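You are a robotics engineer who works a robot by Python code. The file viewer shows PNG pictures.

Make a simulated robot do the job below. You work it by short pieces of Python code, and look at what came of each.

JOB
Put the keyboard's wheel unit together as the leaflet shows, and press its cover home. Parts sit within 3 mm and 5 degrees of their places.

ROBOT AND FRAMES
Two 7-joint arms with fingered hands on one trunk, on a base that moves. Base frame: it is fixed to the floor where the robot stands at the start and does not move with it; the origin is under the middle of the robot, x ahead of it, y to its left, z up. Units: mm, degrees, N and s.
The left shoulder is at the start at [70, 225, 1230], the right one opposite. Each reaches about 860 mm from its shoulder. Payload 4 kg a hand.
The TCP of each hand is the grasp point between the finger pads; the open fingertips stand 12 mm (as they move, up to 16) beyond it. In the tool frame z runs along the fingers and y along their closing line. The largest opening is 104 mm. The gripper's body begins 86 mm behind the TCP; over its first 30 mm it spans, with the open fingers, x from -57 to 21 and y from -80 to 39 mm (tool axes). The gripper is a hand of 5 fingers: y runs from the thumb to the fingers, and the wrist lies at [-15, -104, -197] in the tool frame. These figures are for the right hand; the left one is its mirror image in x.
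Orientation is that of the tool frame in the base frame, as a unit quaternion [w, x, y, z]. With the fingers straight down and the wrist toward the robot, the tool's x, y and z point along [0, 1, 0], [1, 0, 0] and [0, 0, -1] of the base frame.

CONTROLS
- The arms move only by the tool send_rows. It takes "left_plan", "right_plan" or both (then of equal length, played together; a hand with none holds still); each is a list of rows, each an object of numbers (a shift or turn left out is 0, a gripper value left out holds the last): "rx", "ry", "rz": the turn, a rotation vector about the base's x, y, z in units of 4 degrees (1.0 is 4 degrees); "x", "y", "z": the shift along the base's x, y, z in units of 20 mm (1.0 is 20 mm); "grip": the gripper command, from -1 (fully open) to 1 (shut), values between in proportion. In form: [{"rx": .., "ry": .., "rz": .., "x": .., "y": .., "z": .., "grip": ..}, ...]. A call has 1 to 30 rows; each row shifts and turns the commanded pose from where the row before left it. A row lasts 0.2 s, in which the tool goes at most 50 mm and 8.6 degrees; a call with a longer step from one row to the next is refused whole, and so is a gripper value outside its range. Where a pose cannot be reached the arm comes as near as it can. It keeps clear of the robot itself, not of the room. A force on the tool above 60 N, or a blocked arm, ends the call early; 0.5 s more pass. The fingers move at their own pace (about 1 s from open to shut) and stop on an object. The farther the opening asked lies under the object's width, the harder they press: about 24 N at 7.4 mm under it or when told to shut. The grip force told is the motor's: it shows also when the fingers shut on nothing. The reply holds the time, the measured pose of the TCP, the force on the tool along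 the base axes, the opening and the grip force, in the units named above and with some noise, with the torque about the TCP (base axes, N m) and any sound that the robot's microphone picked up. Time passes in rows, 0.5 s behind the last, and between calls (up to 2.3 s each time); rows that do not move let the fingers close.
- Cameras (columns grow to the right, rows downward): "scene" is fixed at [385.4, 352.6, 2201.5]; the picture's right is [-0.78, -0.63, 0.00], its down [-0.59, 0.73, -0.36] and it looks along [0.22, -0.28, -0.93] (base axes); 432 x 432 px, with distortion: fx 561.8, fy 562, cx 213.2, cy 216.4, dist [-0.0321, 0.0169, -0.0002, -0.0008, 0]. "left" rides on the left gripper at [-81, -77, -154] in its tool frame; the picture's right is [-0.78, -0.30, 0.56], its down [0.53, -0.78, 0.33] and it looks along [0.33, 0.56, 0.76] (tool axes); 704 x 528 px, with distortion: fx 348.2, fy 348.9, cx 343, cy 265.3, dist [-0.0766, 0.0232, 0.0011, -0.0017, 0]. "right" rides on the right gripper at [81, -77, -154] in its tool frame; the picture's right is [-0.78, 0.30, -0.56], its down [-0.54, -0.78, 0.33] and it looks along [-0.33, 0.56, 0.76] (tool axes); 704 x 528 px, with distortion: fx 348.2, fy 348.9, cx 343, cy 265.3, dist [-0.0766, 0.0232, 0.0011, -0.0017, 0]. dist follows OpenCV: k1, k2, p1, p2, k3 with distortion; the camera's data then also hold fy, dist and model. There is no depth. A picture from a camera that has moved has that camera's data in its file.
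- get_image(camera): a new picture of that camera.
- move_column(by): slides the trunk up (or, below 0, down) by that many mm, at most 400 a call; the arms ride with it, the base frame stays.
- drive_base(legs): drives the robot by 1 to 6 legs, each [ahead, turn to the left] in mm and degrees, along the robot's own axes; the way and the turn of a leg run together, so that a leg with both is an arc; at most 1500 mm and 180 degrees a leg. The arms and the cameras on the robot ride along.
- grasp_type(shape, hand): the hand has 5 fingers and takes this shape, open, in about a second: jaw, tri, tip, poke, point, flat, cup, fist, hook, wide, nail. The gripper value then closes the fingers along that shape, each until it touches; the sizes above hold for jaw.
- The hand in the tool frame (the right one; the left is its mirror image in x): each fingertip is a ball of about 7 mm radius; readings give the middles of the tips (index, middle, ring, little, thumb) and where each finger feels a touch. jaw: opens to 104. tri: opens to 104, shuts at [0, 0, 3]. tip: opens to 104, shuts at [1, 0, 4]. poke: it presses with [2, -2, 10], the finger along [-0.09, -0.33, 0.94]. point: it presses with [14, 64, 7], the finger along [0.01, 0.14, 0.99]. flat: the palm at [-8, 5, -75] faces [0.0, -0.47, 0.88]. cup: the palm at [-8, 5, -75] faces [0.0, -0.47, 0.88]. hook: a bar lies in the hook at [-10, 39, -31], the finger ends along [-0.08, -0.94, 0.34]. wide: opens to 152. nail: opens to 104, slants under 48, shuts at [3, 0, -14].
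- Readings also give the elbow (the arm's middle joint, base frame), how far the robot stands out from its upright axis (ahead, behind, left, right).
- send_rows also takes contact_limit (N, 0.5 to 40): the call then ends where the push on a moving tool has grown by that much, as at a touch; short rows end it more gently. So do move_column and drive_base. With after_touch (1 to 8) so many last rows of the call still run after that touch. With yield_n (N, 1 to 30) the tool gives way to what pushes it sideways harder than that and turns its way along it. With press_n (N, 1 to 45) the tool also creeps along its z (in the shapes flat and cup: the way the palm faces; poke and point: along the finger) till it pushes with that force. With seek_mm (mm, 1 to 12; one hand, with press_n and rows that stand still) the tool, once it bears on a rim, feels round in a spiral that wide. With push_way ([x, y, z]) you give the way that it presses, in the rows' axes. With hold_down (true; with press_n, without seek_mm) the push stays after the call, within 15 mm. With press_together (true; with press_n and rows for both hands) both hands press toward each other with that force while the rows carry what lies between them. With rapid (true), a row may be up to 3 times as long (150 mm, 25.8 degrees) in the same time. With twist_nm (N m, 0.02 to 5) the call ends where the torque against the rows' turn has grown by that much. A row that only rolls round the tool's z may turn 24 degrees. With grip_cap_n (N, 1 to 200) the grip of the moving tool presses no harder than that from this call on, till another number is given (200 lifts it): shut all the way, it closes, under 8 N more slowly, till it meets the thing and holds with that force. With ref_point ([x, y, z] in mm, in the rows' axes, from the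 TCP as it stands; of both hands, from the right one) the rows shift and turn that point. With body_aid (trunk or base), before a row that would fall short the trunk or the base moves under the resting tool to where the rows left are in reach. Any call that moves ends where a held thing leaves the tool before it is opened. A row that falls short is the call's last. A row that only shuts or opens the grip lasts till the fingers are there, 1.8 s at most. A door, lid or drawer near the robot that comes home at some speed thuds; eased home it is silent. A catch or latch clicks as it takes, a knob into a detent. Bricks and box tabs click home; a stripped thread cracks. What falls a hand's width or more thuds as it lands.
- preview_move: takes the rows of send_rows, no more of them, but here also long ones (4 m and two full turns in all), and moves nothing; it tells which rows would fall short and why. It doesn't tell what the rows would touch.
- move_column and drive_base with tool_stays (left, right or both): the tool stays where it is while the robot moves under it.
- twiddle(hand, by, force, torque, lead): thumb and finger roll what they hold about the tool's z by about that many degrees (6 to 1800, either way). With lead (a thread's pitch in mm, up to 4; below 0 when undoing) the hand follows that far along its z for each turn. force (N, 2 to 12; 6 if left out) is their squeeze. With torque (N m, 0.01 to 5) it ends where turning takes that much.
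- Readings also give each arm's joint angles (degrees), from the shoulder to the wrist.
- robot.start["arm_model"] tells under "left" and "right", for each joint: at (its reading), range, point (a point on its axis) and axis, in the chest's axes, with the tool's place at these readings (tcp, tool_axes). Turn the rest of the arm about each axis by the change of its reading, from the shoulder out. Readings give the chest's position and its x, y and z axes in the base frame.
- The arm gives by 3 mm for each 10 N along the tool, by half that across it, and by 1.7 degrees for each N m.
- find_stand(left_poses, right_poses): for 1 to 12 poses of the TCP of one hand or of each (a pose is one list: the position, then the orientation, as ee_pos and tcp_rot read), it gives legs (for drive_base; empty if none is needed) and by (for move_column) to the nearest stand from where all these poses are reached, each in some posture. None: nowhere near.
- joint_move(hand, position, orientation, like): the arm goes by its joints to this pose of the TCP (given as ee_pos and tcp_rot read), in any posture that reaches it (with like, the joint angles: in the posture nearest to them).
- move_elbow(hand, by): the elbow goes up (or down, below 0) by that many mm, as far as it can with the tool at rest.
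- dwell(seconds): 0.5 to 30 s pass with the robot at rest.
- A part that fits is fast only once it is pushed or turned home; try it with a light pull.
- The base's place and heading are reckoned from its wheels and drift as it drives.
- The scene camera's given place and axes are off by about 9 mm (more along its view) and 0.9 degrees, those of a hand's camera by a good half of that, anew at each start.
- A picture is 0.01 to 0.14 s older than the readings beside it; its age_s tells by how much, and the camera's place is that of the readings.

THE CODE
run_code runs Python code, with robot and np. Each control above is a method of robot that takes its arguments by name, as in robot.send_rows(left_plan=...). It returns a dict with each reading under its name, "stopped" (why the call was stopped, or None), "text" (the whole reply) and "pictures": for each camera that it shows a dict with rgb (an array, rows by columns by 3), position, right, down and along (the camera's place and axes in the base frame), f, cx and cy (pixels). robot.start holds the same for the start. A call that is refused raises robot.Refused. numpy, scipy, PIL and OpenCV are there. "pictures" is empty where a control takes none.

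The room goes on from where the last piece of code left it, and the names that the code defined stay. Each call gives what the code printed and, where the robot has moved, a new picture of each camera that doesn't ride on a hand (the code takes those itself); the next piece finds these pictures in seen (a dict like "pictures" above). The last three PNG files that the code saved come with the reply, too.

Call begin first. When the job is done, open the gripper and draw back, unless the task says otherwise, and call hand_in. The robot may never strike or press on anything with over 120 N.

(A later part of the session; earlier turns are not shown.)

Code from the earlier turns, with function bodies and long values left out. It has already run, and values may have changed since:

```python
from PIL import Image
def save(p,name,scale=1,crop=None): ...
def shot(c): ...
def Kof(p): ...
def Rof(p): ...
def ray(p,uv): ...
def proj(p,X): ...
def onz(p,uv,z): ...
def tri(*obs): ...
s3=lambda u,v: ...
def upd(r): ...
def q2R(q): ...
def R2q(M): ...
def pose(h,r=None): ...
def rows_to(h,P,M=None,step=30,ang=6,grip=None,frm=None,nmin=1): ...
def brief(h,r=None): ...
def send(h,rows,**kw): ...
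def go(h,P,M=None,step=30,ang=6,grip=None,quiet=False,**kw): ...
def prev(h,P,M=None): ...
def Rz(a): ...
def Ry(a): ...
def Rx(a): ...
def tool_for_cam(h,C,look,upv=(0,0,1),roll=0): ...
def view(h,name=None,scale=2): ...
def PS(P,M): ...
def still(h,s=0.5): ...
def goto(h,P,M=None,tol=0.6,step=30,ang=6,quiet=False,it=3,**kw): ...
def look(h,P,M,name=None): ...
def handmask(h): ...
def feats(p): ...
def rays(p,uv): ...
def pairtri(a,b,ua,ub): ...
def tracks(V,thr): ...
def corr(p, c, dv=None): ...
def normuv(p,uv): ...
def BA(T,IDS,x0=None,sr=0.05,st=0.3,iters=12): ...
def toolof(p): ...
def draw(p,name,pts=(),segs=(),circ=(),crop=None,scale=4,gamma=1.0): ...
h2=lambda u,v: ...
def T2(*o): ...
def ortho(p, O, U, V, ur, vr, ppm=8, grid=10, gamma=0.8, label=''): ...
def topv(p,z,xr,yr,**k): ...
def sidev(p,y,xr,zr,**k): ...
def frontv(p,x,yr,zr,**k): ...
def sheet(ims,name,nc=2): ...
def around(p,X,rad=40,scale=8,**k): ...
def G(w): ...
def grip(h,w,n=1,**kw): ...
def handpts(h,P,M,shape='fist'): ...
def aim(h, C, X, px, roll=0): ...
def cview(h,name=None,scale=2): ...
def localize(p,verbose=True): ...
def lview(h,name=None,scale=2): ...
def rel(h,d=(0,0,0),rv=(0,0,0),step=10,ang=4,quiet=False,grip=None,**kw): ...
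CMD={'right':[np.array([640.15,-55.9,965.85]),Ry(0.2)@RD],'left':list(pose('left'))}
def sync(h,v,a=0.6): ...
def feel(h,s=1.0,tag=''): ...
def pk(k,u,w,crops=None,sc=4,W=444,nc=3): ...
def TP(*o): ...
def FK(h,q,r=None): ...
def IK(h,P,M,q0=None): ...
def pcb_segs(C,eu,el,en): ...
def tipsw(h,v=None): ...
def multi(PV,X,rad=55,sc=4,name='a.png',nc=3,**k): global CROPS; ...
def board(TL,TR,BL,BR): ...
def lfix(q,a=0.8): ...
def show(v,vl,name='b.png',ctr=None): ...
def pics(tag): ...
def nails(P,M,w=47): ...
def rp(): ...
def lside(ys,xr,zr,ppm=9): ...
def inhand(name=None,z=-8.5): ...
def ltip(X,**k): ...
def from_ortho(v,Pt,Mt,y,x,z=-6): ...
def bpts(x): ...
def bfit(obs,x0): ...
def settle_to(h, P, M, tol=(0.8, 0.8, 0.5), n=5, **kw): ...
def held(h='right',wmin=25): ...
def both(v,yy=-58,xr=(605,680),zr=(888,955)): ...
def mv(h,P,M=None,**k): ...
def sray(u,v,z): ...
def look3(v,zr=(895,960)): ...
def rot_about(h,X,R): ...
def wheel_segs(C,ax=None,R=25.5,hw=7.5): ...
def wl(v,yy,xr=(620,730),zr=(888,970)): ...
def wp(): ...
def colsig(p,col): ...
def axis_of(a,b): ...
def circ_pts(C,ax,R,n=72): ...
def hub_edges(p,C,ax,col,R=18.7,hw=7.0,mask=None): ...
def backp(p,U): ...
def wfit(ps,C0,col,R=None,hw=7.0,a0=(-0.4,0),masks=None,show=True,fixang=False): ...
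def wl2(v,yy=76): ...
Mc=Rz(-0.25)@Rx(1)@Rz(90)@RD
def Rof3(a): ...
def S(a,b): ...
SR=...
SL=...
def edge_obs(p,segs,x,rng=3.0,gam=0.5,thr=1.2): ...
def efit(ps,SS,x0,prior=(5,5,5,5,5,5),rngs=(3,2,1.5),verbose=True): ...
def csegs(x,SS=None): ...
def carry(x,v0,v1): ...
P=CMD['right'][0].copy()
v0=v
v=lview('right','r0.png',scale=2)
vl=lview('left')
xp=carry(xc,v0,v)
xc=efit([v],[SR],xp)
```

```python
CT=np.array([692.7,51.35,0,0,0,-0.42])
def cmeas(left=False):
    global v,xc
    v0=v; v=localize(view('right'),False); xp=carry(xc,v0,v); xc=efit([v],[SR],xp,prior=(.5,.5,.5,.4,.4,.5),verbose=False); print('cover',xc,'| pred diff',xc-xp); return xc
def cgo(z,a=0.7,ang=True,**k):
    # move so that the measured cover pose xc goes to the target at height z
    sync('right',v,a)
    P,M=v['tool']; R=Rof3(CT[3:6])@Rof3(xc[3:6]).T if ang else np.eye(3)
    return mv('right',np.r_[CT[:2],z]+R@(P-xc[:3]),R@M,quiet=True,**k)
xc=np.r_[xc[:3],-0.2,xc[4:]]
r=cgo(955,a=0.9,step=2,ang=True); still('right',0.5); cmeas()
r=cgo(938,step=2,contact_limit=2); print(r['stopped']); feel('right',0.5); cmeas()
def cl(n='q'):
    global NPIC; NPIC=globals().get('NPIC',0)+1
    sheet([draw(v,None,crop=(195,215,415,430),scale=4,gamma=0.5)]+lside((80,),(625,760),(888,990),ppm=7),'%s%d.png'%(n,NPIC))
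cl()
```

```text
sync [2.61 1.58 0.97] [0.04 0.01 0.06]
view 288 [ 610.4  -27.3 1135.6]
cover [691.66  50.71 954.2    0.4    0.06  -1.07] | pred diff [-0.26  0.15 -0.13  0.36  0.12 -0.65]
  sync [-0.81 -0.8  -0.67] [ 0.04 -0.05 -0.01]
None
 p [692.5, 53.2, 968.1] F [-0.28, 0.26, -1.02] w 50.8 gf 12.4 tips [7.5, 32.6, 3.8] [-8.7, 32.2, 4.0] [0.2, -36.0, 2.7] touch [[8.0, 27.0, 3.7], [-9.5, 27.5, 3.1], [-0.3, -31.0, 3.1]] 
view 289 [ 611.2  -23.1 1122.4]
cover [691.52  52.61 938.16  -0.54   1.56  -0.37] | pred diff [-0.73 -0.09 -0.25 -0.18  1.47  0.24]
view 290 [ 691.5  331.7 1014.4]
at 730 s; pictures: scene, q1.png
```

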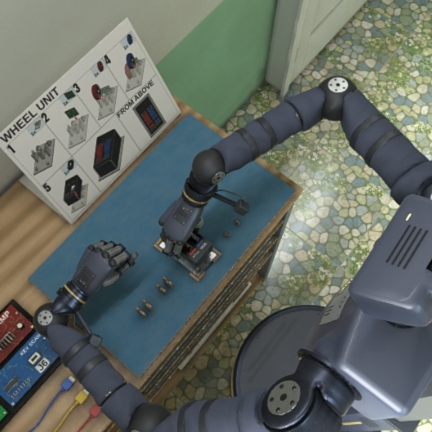

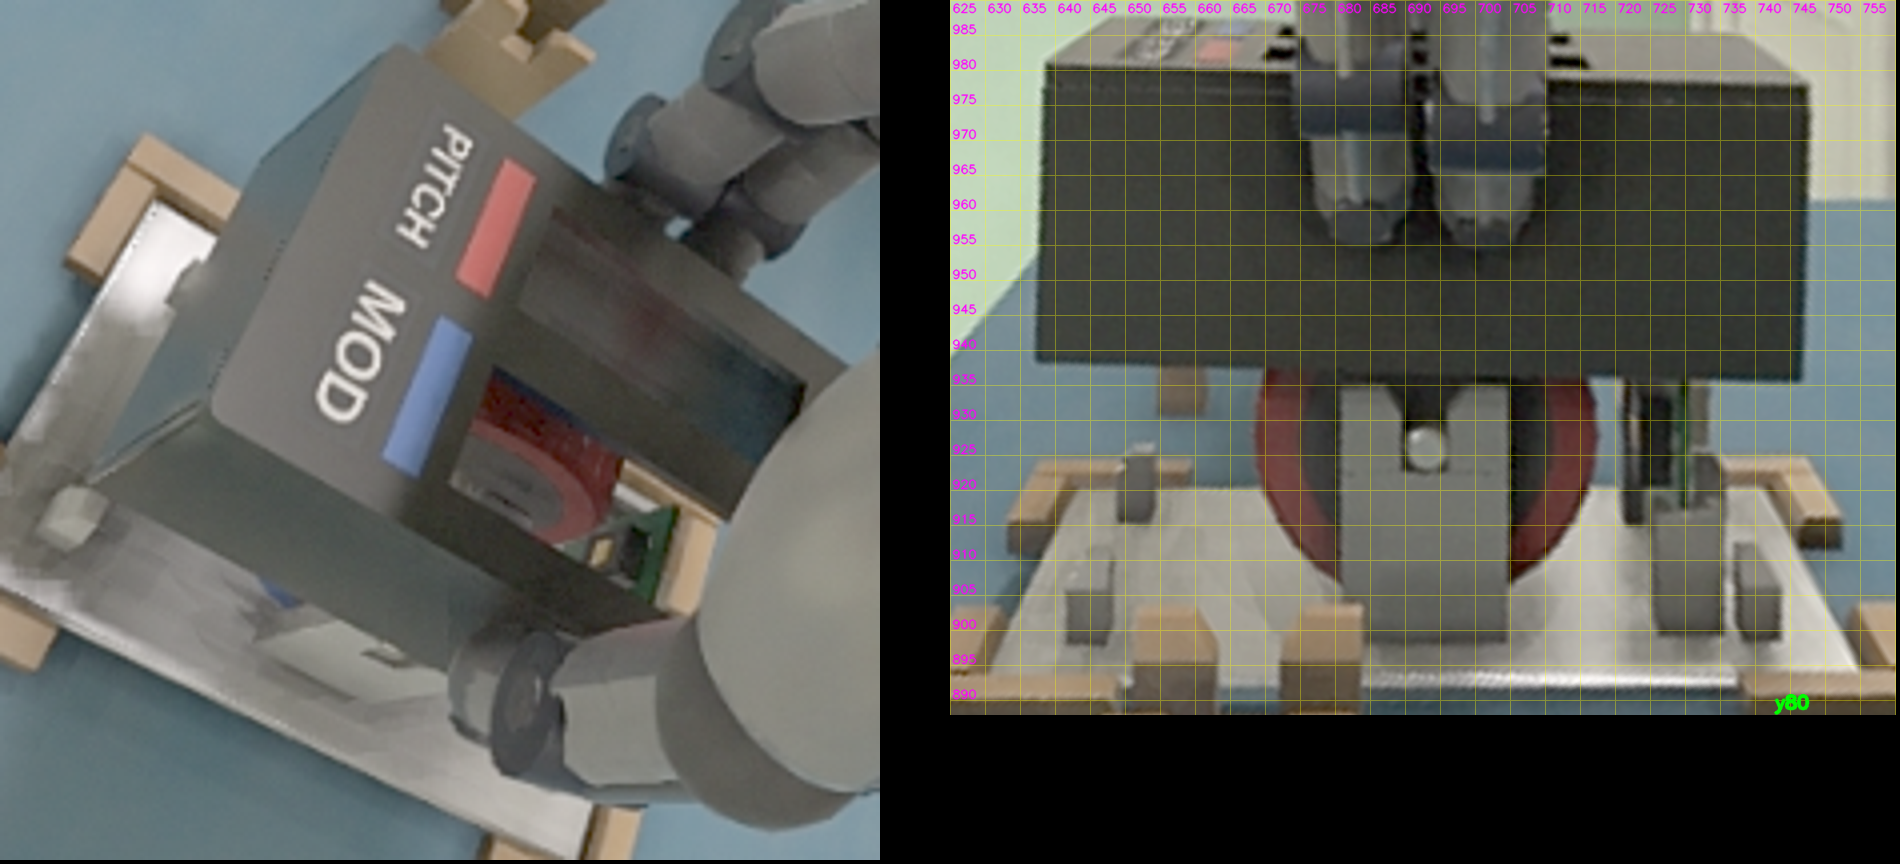

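```python
def calign(z,n=5,tol=(0.7,0.45,0.6,0.6,0.5),**k):
    for i in range(n):
        e=xc-CT
        if abs(xc[2]-z)<1.5 and np.all(np.abs(e[[0,1,3,4,5]])<=tol): return True
        r=cgo(z,a=0.7,step=1.2,ang=True,contact_limit=2.5)
        if r['stopped']: print(r['stopped']); feel('right',0.5); cmeas(); return False
        still('right',0.5); cmeas()
    return False
print(calign(936.5))
feel('right',0.5)
cl()
```

```text
sync [-0.4   1.54  0.4 ] [-0.37  0.1  -0.18]
view 291 [ 606.6  -28.6 1118.2]
cover [692.34  51.07 936.21   0.28   0.12  -0.34] | pred diff [-0.    0.04 -0.07 -0.01  0.03  0.01]
True
 p [691.6, 51.5, 967.5] F [-0.12, -0.01, -0.36] w 50.8 gf 11.7 tips [7.5, 32.6, 3.8] [-8.7, 32.2, 4.0] [0.2, -36.0, 2.7] touch [[8.4, 26.3, 4.4], [-9.7, 26.8, 3.5], [0.3, -30.1, 3.0]] 
view 292 [ 691.5  331.7 1014.5]
at 731 s; pictures: scene, q2.png
```

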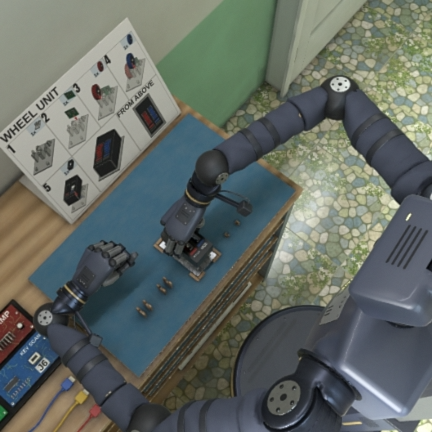

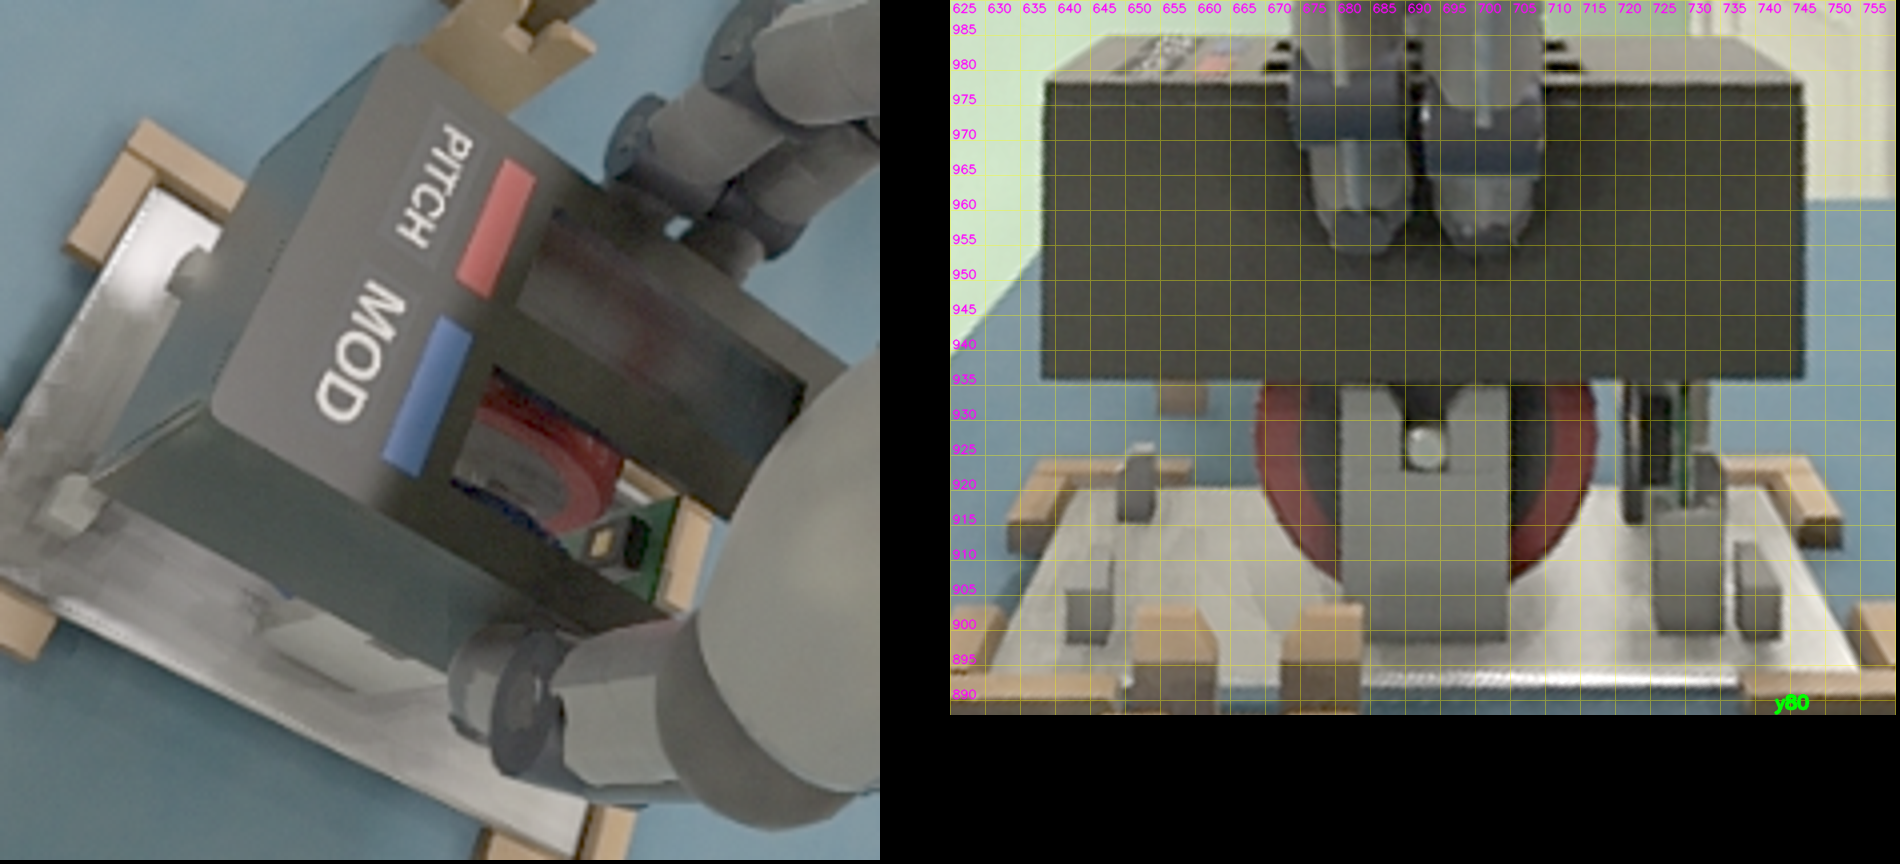

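```python
r=cgo(928,a=0.6,step=1.0,contact_limit=2); print(r['stopped']); feel('right',0.5); cmeas()
if not r['stopped']:
    r=cgo(912,a=0.6,step=1.5,contact_limit=2); print(r['stopped']); feel('right',0.5); cmeas()
cl()
```

```text
sync [-0.31 -0.47 -0.21] [0.28 0.09 0.07]
right t 732.8 pos [692.6  52.2 964.3] rv [ 0.18 -2.16 89.88] F [-0.3, 0.6, 0.1] T [0.01, 0.03, 0.0] w 50.8 gf 11.9 stop stopped in row 5 (right hand): the force on the tool changed by as much as was asked; the commanded pose now lies on the row's line, as far along as the tool got
    right_touch: [[8.1, 27.1, 3.4], [-9.0, 27.5, 4.3], -, -, [0.2, -30.9, 2.4]]
['time_s: 732.8', 'left_ee_pos: [762.7, 154.6, 1005.1]']
stopped in row 5 (right hand): the force on the tool changed by as much as was asked; the commanded pose now lies on the row's line, as far along as the tool got
 p [692.6, 52.3, 964.2] F [0.05, 0.06, 0.06] w 50.8 gf 11.3 tips [7.5, 32.6, 3.8] [-8.7, 32.2, 4.0] [0.2, -36.0, 2.7] touch [[8.6, 26.9, 4.2], [-8.1, 26.7, 3.8], [0.4, -31.3, 3.0]] 
view 293 [ 607.5  -28.7 1113.9]
cover [692.99  52.11 934.33   0.17  -0.03  -0.39] | pred diff [ 0.02 -0.01  0.09 -0.08 -0.14 -0.02]
view 294 [ 691.4  331.7 1014.5]
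at 733 s; pictures: scene, q3.png
```

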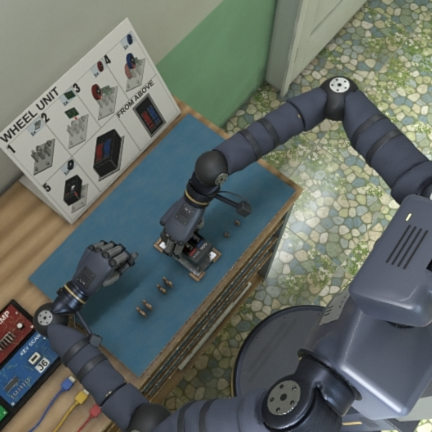

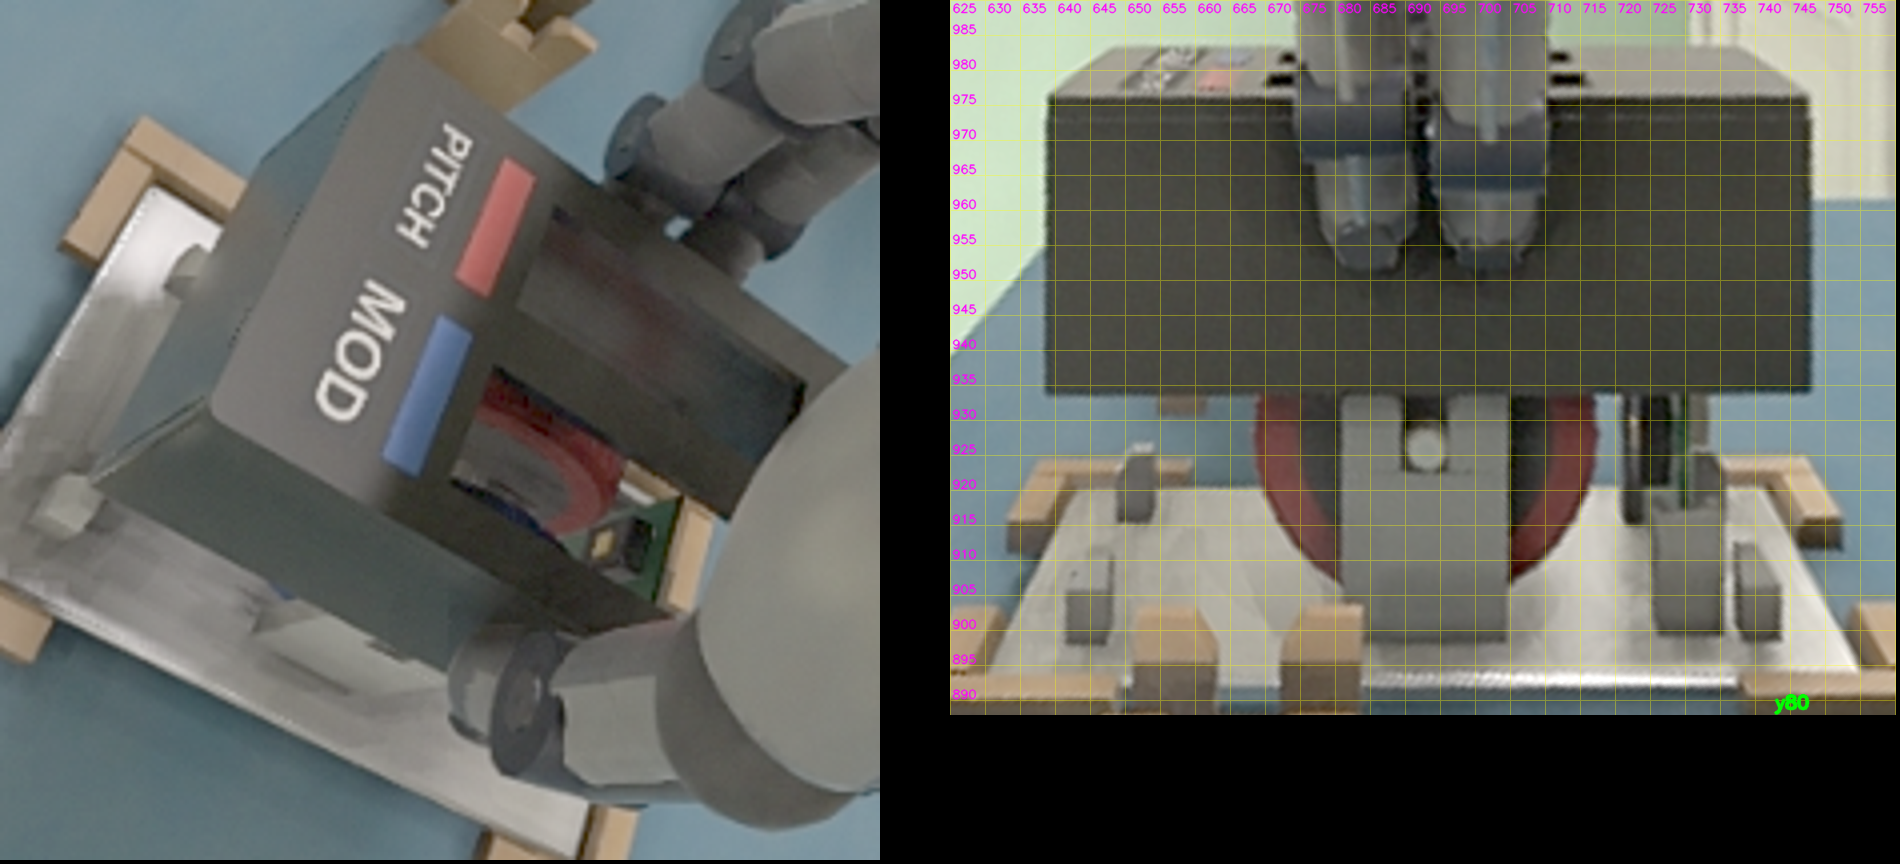

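```python
for i in range(4):
    print(calign(934.8,tol=(0.8,0.3,0.7,0.7,0.5),n=4))
    r=mv('right',CMD['right'][0]+[0,0,-5],step=1.0,contact_limit=2,quiet=True); feel('right',0.5); cmeas()
    if xc[2]<932.5: break
cl()
```

```text
sync [0.44 0.73 0.22] [-0.09  0.06  0.1 ]
view 295 [ 607.8  -27.5 1115.5]
cover [693.2   51.34 935.34  -0.14  -0.17  -0.41] | pred diff [-0.1  -0.04 -0.01  0.09  0.15 -0.06]
True
 p [692.8, 51.1, 961.7] F [-0.13, 0.99, -0.35] w 51.3 gf 12.0 tips [7.5, 32.6, 3.8] [-8.7, 32.2, 4.0] [0.2, -36.0, 2.7] touch [[8.1, 26.9, 3.3], [-8.7, 27.2, 4.2], [0.4, -31.6, 3.5]] 
view 296 [ 607.9  -27.9 1110.8]
cover [693.08  50.61 930.66   0.09  -0.14  -0.5 ] | pred diff [-0.04  0.21 -0.02  0.16  0.03 -0.08]
view 297 [ 691.4  331.8 1014.4]
at 736 s; pictures: scene, q4.png
```

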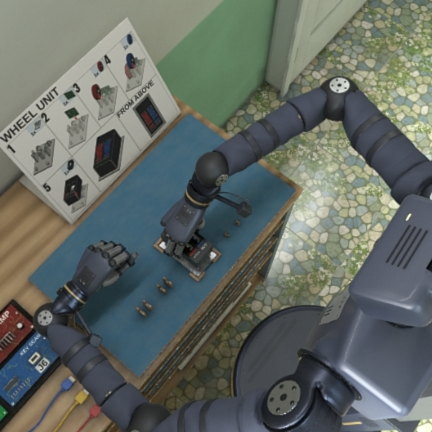

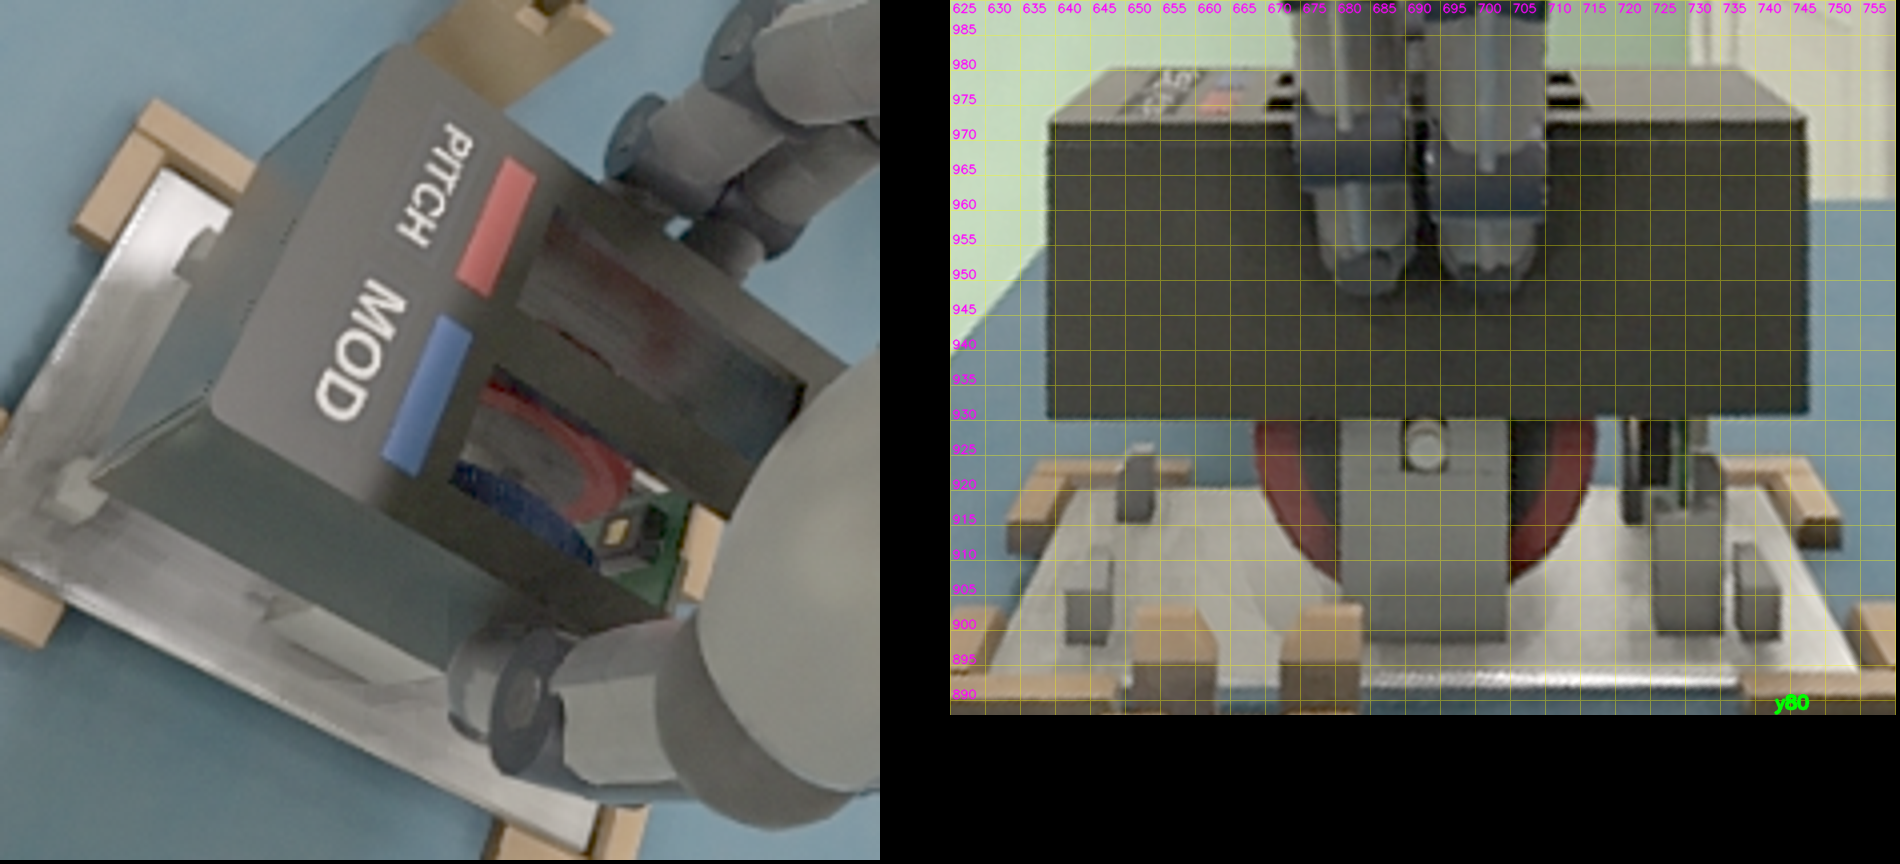

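```python
r=cgo(912,a=0.7,step=1.5,contact_limit=2.5); print(r['stopped']); feel('right',0.5); cmeas()
print(calign(909,tol=(0.5,0.45,0.6,0.6,0.4),n=3))
feel('right',0.5)
cl()
```

```text
sync [ 0.34 -0.83  0.88] [-0.16 -0.32  0.05]
None
 p [692.8, 52.7, 943.0] F [0.13, 0.04, -0.69] w 51.1 gf 11.9 tips [8.4, 32.6, 3.7] [-8.7, 32.2, 4.0] [0.1, -36.0, 2.5] touch [[8.8, 27.2, 4.0], [-9.1, 27.6, 4.3], [-0.2, -31.5, 3.0]] 
view 298 [ 607.8  -27.  1093.5]
cover [694.24  51.25 912.47  -0.03  -2.83  -0.74] | pred diff [ 1.36 -0.14 -0.22 -0.02 -2.69 -0.25]
  sync [0.11 0.05 0.69] [-0.01 -0.14 -0.07]
view 299 [ 614.3  -27.3 1093.5]
cover [692.21  50.97 908.67  -0.08   0.     0.41] | pred diff [ 0.34  0.02 -0.03  0.06 -0.01  0.62]
  sync [-0.82 -0.33 -0.31] [-0.14  0.02  0.2 ]
view 300 [ 613.9  -26.  1093.2]
cover [692.66  50.88 909.19  -0.03   0.03  -0.55] | pred diff [0.   0.   0.01 0.   0.01 0.03]
  sync [-0.04 -0.46  0.19] [-0.03  0.01 -0.16]
view 301 [ 613.8  -25.9 1093.2]
cover [692.46  51.24 908.89  -0.    -0.    -0.58] | pred diff [ 0.01  0.    0.01  0.01 -0.01 -0.01]
False
 p [691.9, 52.4, 939.0] F [-0.13, -0.08, -0.08] w 51.2 gf 12.0 tips [8.4, 32.6, 3.7] [-8.7, 32.2, 4.0] [-1.2, -35.9, 3.7] touch [[8.6, 26.8, 4.3], [-8.6, 27.3, 4.4], [-0.5, -30.9, 2.4]] 
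view 302 [ 691.5  331.7 1014.5]
at 744 s; pictures: scene, q5.png
```

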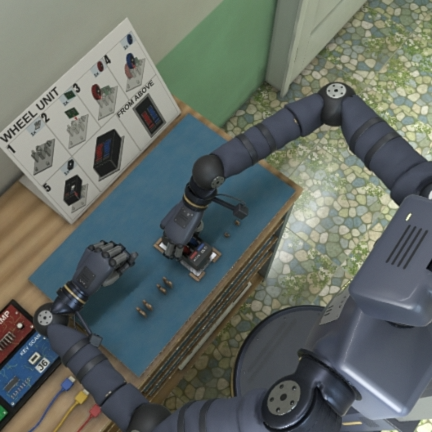

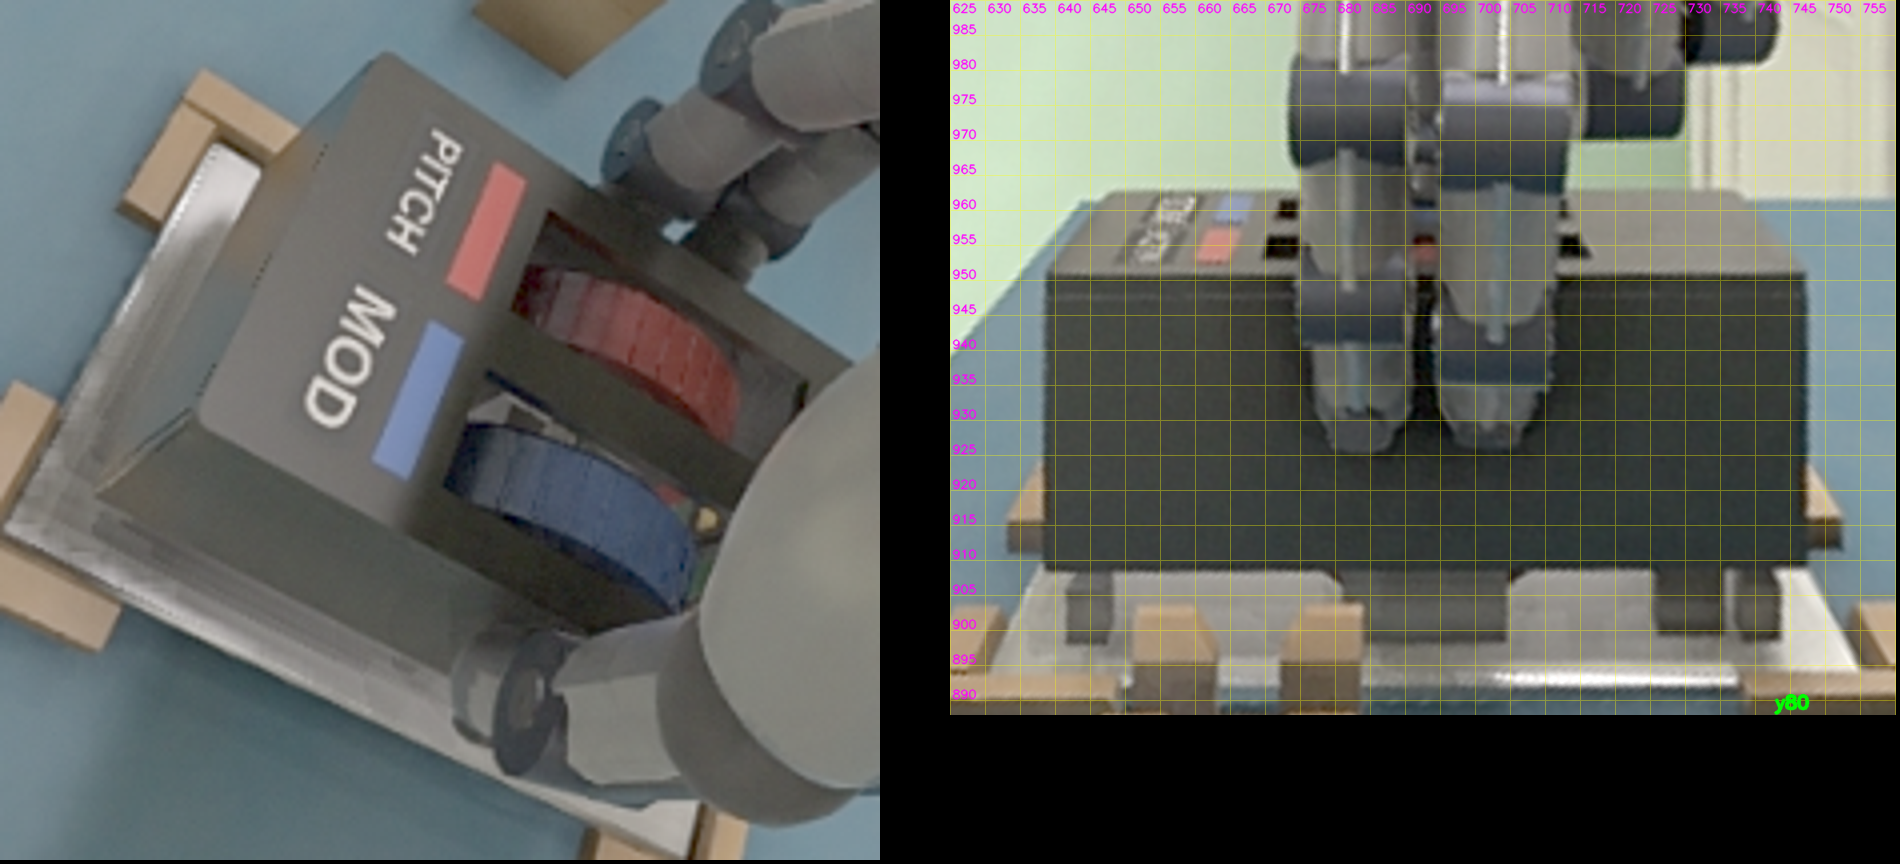

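```python
r=cgo(895,a=0.5,step=1.0,contact_limit=4); print(r['stopped']); print([l for l in r['text'].split('\n') if 'sound' in l or 'click' in l]); feel('right',0.7); cmeas()
cl()
```

```text
sync [-0.24 -0.1  -0.12] [-0.01  0.01 -0.15]
None
[]
 p [691.3, 52.1, 927.3] F [-0.91, -0.74, 3.87] w 51.0 gf 11.4 tips [9.0, 31.8, 4.8] [-8.7, 32.2, 4.0] [0.8, -35.7, 3.2] touch [[8.8, 26.6, 3.7], [-9.0, 27.1, 3.5], [-0.4, -31.2, 2.5]] 
view 303 [ 612.5  -26.7 1082.2]
cover [692.58  50.93 898.01  -0.11  -0.11  -0.67] | pred diff [-0.4  -0.11  0.64 -0.2  -0.09 -0.16]
view 304 [ 691.   331.5 1014.7]
at 747 s; pictures: scene, q6.png
```

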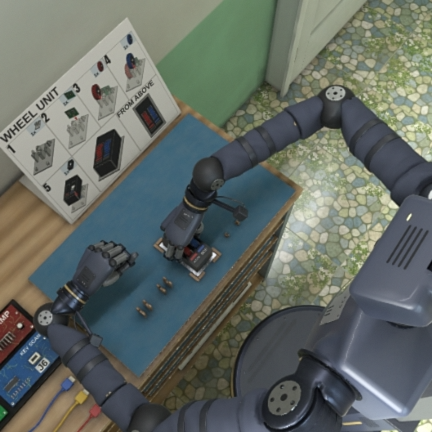

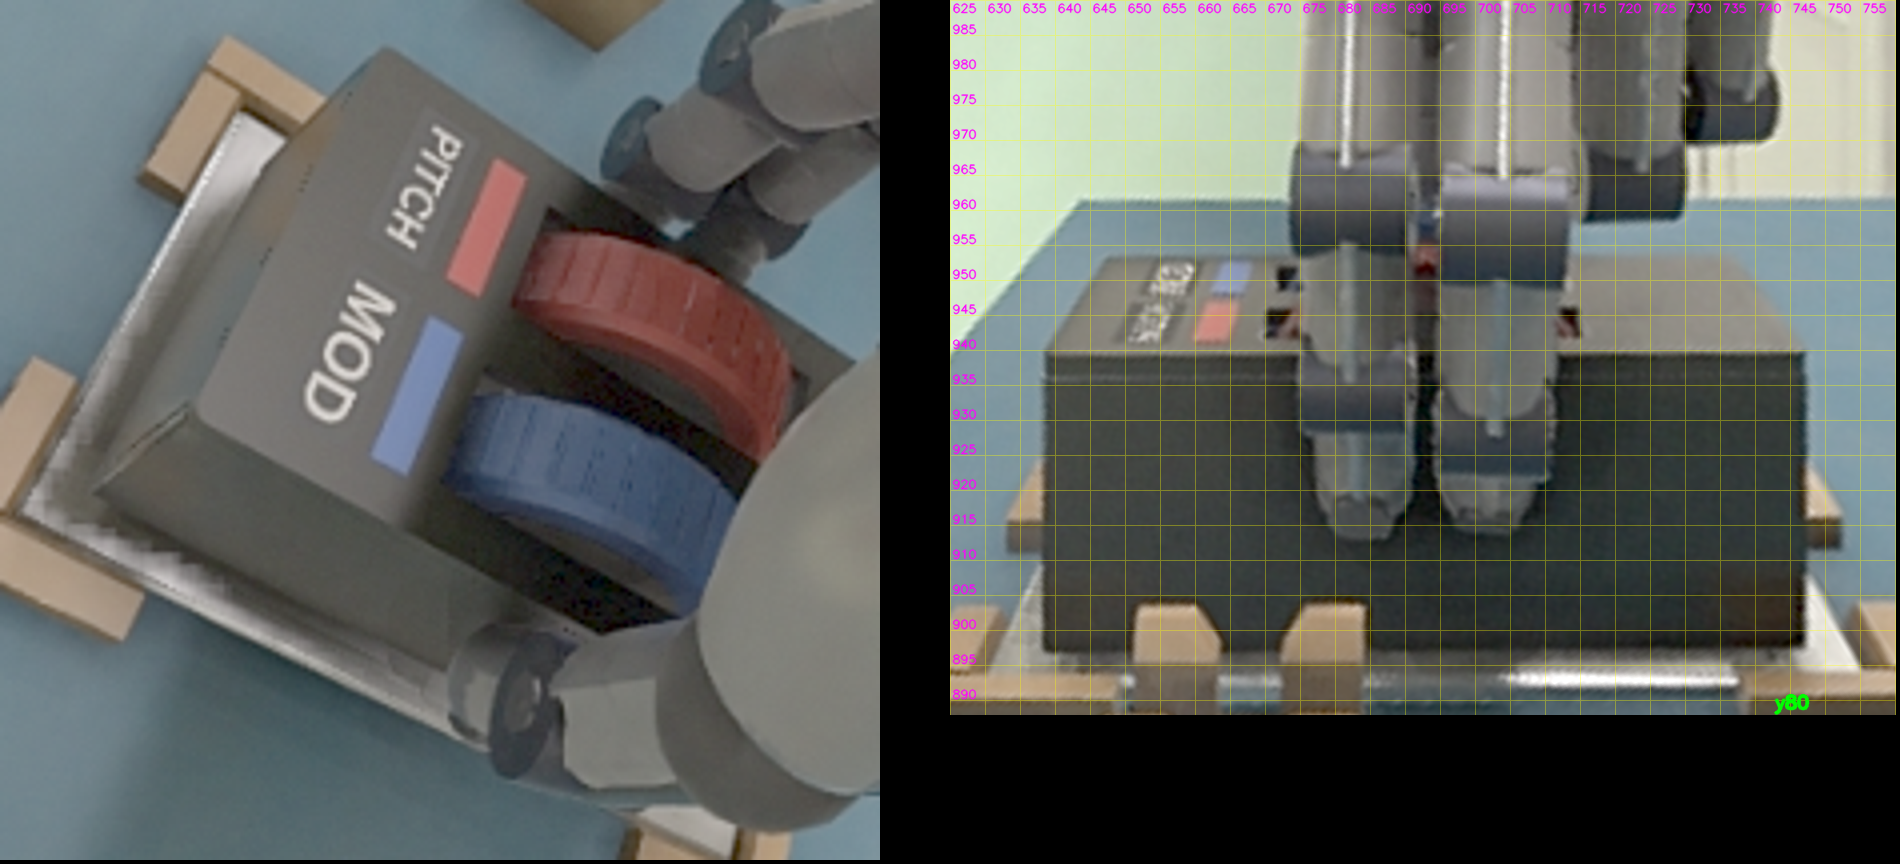

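```python
def snd(r): return [l for l in r['text'].split('\n') if any(w in l.lower() for w in ('sound','click','thud','crack','heard','micro'))]
grip('right',0,n=2,grip_cap_n=20); feel('right',0.5)
r=mv('right',CMD['right'][0]+[-0.2,-0.1,-5],step=0.6,contact_limit=12,quiet=True); print(r['stopped'],snd(r)); r=feel('right',0.7); print(snd(r)); cmeas()
cl()
```

```text
w 49.6 gf 20.1 F [-0.2, 0.0, 3.4] [[9.0, 31.8, 4.8], [-7.9, 33.0, 4.3], [-25.3, -4.2, -64.6], [-36.6, -5.0, -69.9], [0.4, -35.1, 3.0]] None
 p [691.7, 52.0, 927.1] F [-0.61, -0.45, 3.75] w 49.2 gf 19.9 tips [9.0, 31.8, 4.8] [-7.9, 33.0, 4.3] [0.4, -35.1, 3.0] touch [[8.8, 27.5, 3.9], [-8.0, 28.0, 4.2], [0.7, -31.2, 2.3]] 
right t 750.5 pos [691.8  51.5 926.9] rv [ 1.71  0.09 89.42] F [-1.4, -2.7, 14.5] T [-0.13, 0.02, -0.02] w 49.2 gf 19.8 stop None
    right_touch: [[9.7, 26.9, 2.9], [-8.9, 26.7, 3.3], -, -, [-0.2, -31.2, 2.6]]
  OFF by 6.494755732132254
None []
 p [691.7, 51.5, 927.0] F [-0.79, -2.46, 12.61] w 49.2 gf 19.8 tips [8.9, 30.7, 4.5] [-8.6, 31.5, 3.7] [-0.6, -36.6, 2.9] touch [[9.7, 27.6, 4.2], [-7.4, 26.9, 2.9], [-0.6, -30.6, 3.0]] 
[]
view 305 [ 613.8  -26.  1081.5]
cover [692.48  51.31 897.64  -0.03  -0.08  -0.66] | pred diff [-0.49 -0.26  0.97  0.06  0.28  0.2 ]
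view 306 [ 690.4  331.3 1016.2]
at 751 s; pictures: scene, q7.png
```

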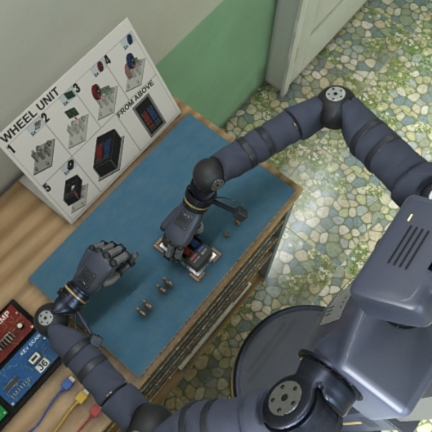

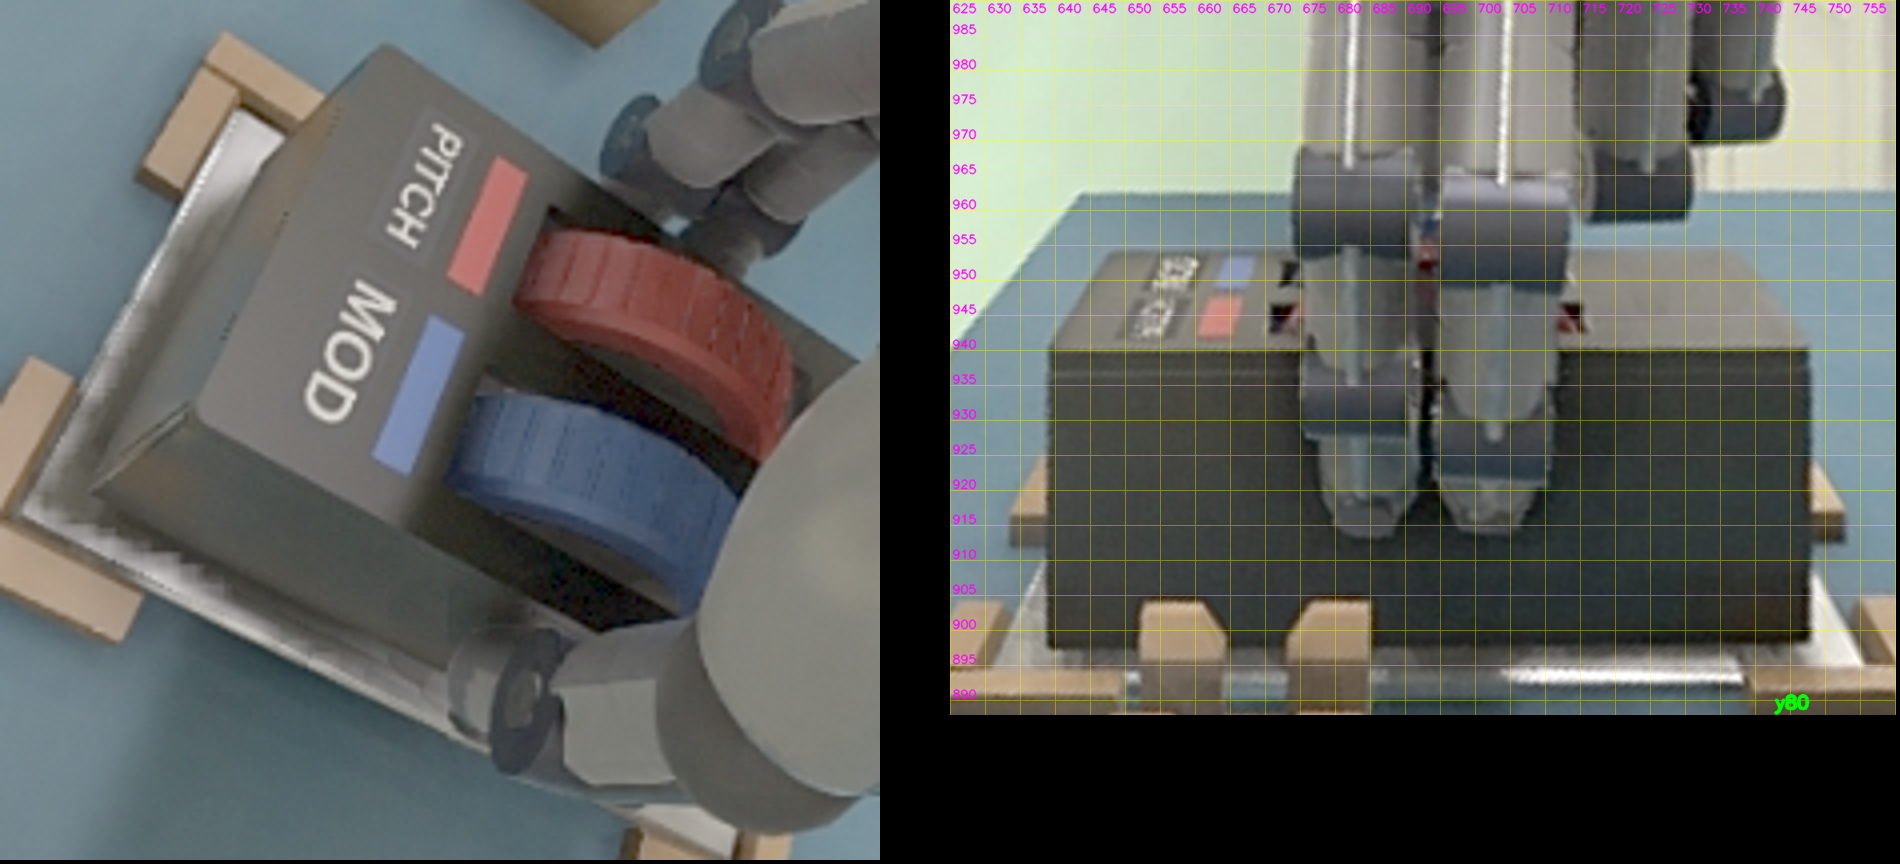

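```python
grip('right',0,n=2,grip_cap_n=24)
for i in range(3):
    r=upd(robot.send_rows(right_plan=[{'z':-0.025,'y':-0.004}]*4+[{'z':0.}]*2)); print(r['stopped'],snd(r),r['right_force'],r.get('right_mean force'),r['right_ee_pos'],r['right_touch'])
    if snd(r) or r['right_force'][2]>23: break
print(r['text'])
r=feel('right',0.7); print(snd(r)); cmeas()
vl=lview('left')
cl()
```

```text
w 48.8 gf 23.7 F [-1.7, -2.3, 12.7] [[8.9, 30.7, 4.5], [-8.6, 31.5, 3.7], [-25.3, -4.2, -64.6], [-36.6, -5.0, -69.9], [-0.6, -36.6, 2.9]] None
None [] [-0.6, -0.6, 14.3] [-0.36, -0.98, 14.08] [691.5, 51.3, 926.8] [[9.1, 26.6, 4.2], [-7.1, 27.3, 3.0], None, None, [0.3, -30.6, 3.1]]
None [] [-0.7, -0.7, 17.9] [-0.72, -0.98, 17.87] [691.4, 51.4, 926.6] [[8.3, 26.9, 3.9], [-7.6, 26.7, 3.7], None, None, [0.1, -31.2, 2.3]]
None [] [-1.6, -1.9, 22.2] [-1.35, -1.45, 21.7] [692.7, 52.3, 925.8] [[8.5, 26.7, 4.5], [-8.5, 26.2, 2.4], None, None, [0.4, -32.4, 2.7]]
time_s: 755.6
left_ee_pos: [758.6, 155.4, 1005.9]
left_tcp_rot: [0.503, 0.864, -0.022, -0.018]
left_force: [-0.5, 0.2, -0.1]
left_mean force: [-0.05, 0.36, -0.18]
left_wrist_torque: [0.02, -0.01, 0.03]
left_width: 0.0
left_grip_force: 0.0
left_shape: fist
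left_fingertips: [[-6.2, -5.5, -58.2], [10.0, -6.6, -57.8], [25.4, -10.5, -63.3], [37.3, -10.4, -67.1], [-21.2, 17.6, -18.5]]
left_joint angles: [40.0, 34.5, -32.7, 63.0, 143.0, -85.6, -90.8]
left_elbow: [480.4, 404.0, 1030.3]
right_ee_pos: [692.7, 52.3, 925.8]
right_tcp_rot: [-0.009, 0.004, 1.0, 0.01]
right_force: [-1.6, -1.9, 22.2]
right_mean force: [-1.35, -1.45, 21.7]
right_wrist_torque: [-0.18, 0.0, 0.03]
right_width: 48.6
right_grip_force: 23.8
right_shape: tri
right_fingertips: [[8.1, 31.1, 3.9], [-7.7, 30.8, 2.4], [-25.3, -4.2, -64.6], [-36.6, -5.0, -69.9], [-0.1, -35.8, 3.1]]
right_touch: [[8.5, 26.7, 4.5], [-8.5, 26.2, 2.4], -, -, [0.4, -32.4, 2.7]]
right_joint angles: [75.1, 24.2, -90.2, 94.0, 92.1, -49.5, -25.0]
right_elbow: [592.3, -342.2, 1152.6]
right joints allow a turn about the tool's z of: [180.0, -150.0]
trunk travel left (down, up): [-727.0, 213.0]
robot x, y, heading: [217.2, -2.1, 0.5]
stands out: [609.0, 270.0, 480.0, 404.0]
chest position: [218.1, -1.5, 1232.8]
chest axes: [[1.0, 0.0048, 0.002], [-0.0048, 1.0, 0.0005], [-0.002, -0.0005, 1.0]]
 p [692.7, 52.3, 925.7] F [-0.93, -2.1, 21.49] w 48.6 gf 24.3 tips [8.1, 31.1, 3.9] [-7.7, 30.8, 2.4] [-0.1, -35.8, 3.1] touch [[8.2, 26.7, 4.3], [-8.1, 26.6, 2.8], [0.1, -31.6, 2.5]] 
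[]
view 307 [ 612.   -25.8 1079.5]
cover [692.53  51.16 897.82  -0.03  -0.12  -0.74] | pred diff [ 0.18 -0.07  0.69 -0.07  0.11 -0.17]
view 308 [ 690.7  330.6 1016.7]
  loc n 79 inl 51 dv [ 0.02 -0.14 -0.12  0.01  0.4  -0.03] sd [0.16 0.26 0.23] | TCP [ 760.76  154.08 1006.38] rv [-49.07 -45.6  -83.53]
view 309 [ 690.7  330.6 1016.7]
at 756 s; pictures: scene, q8.png
```

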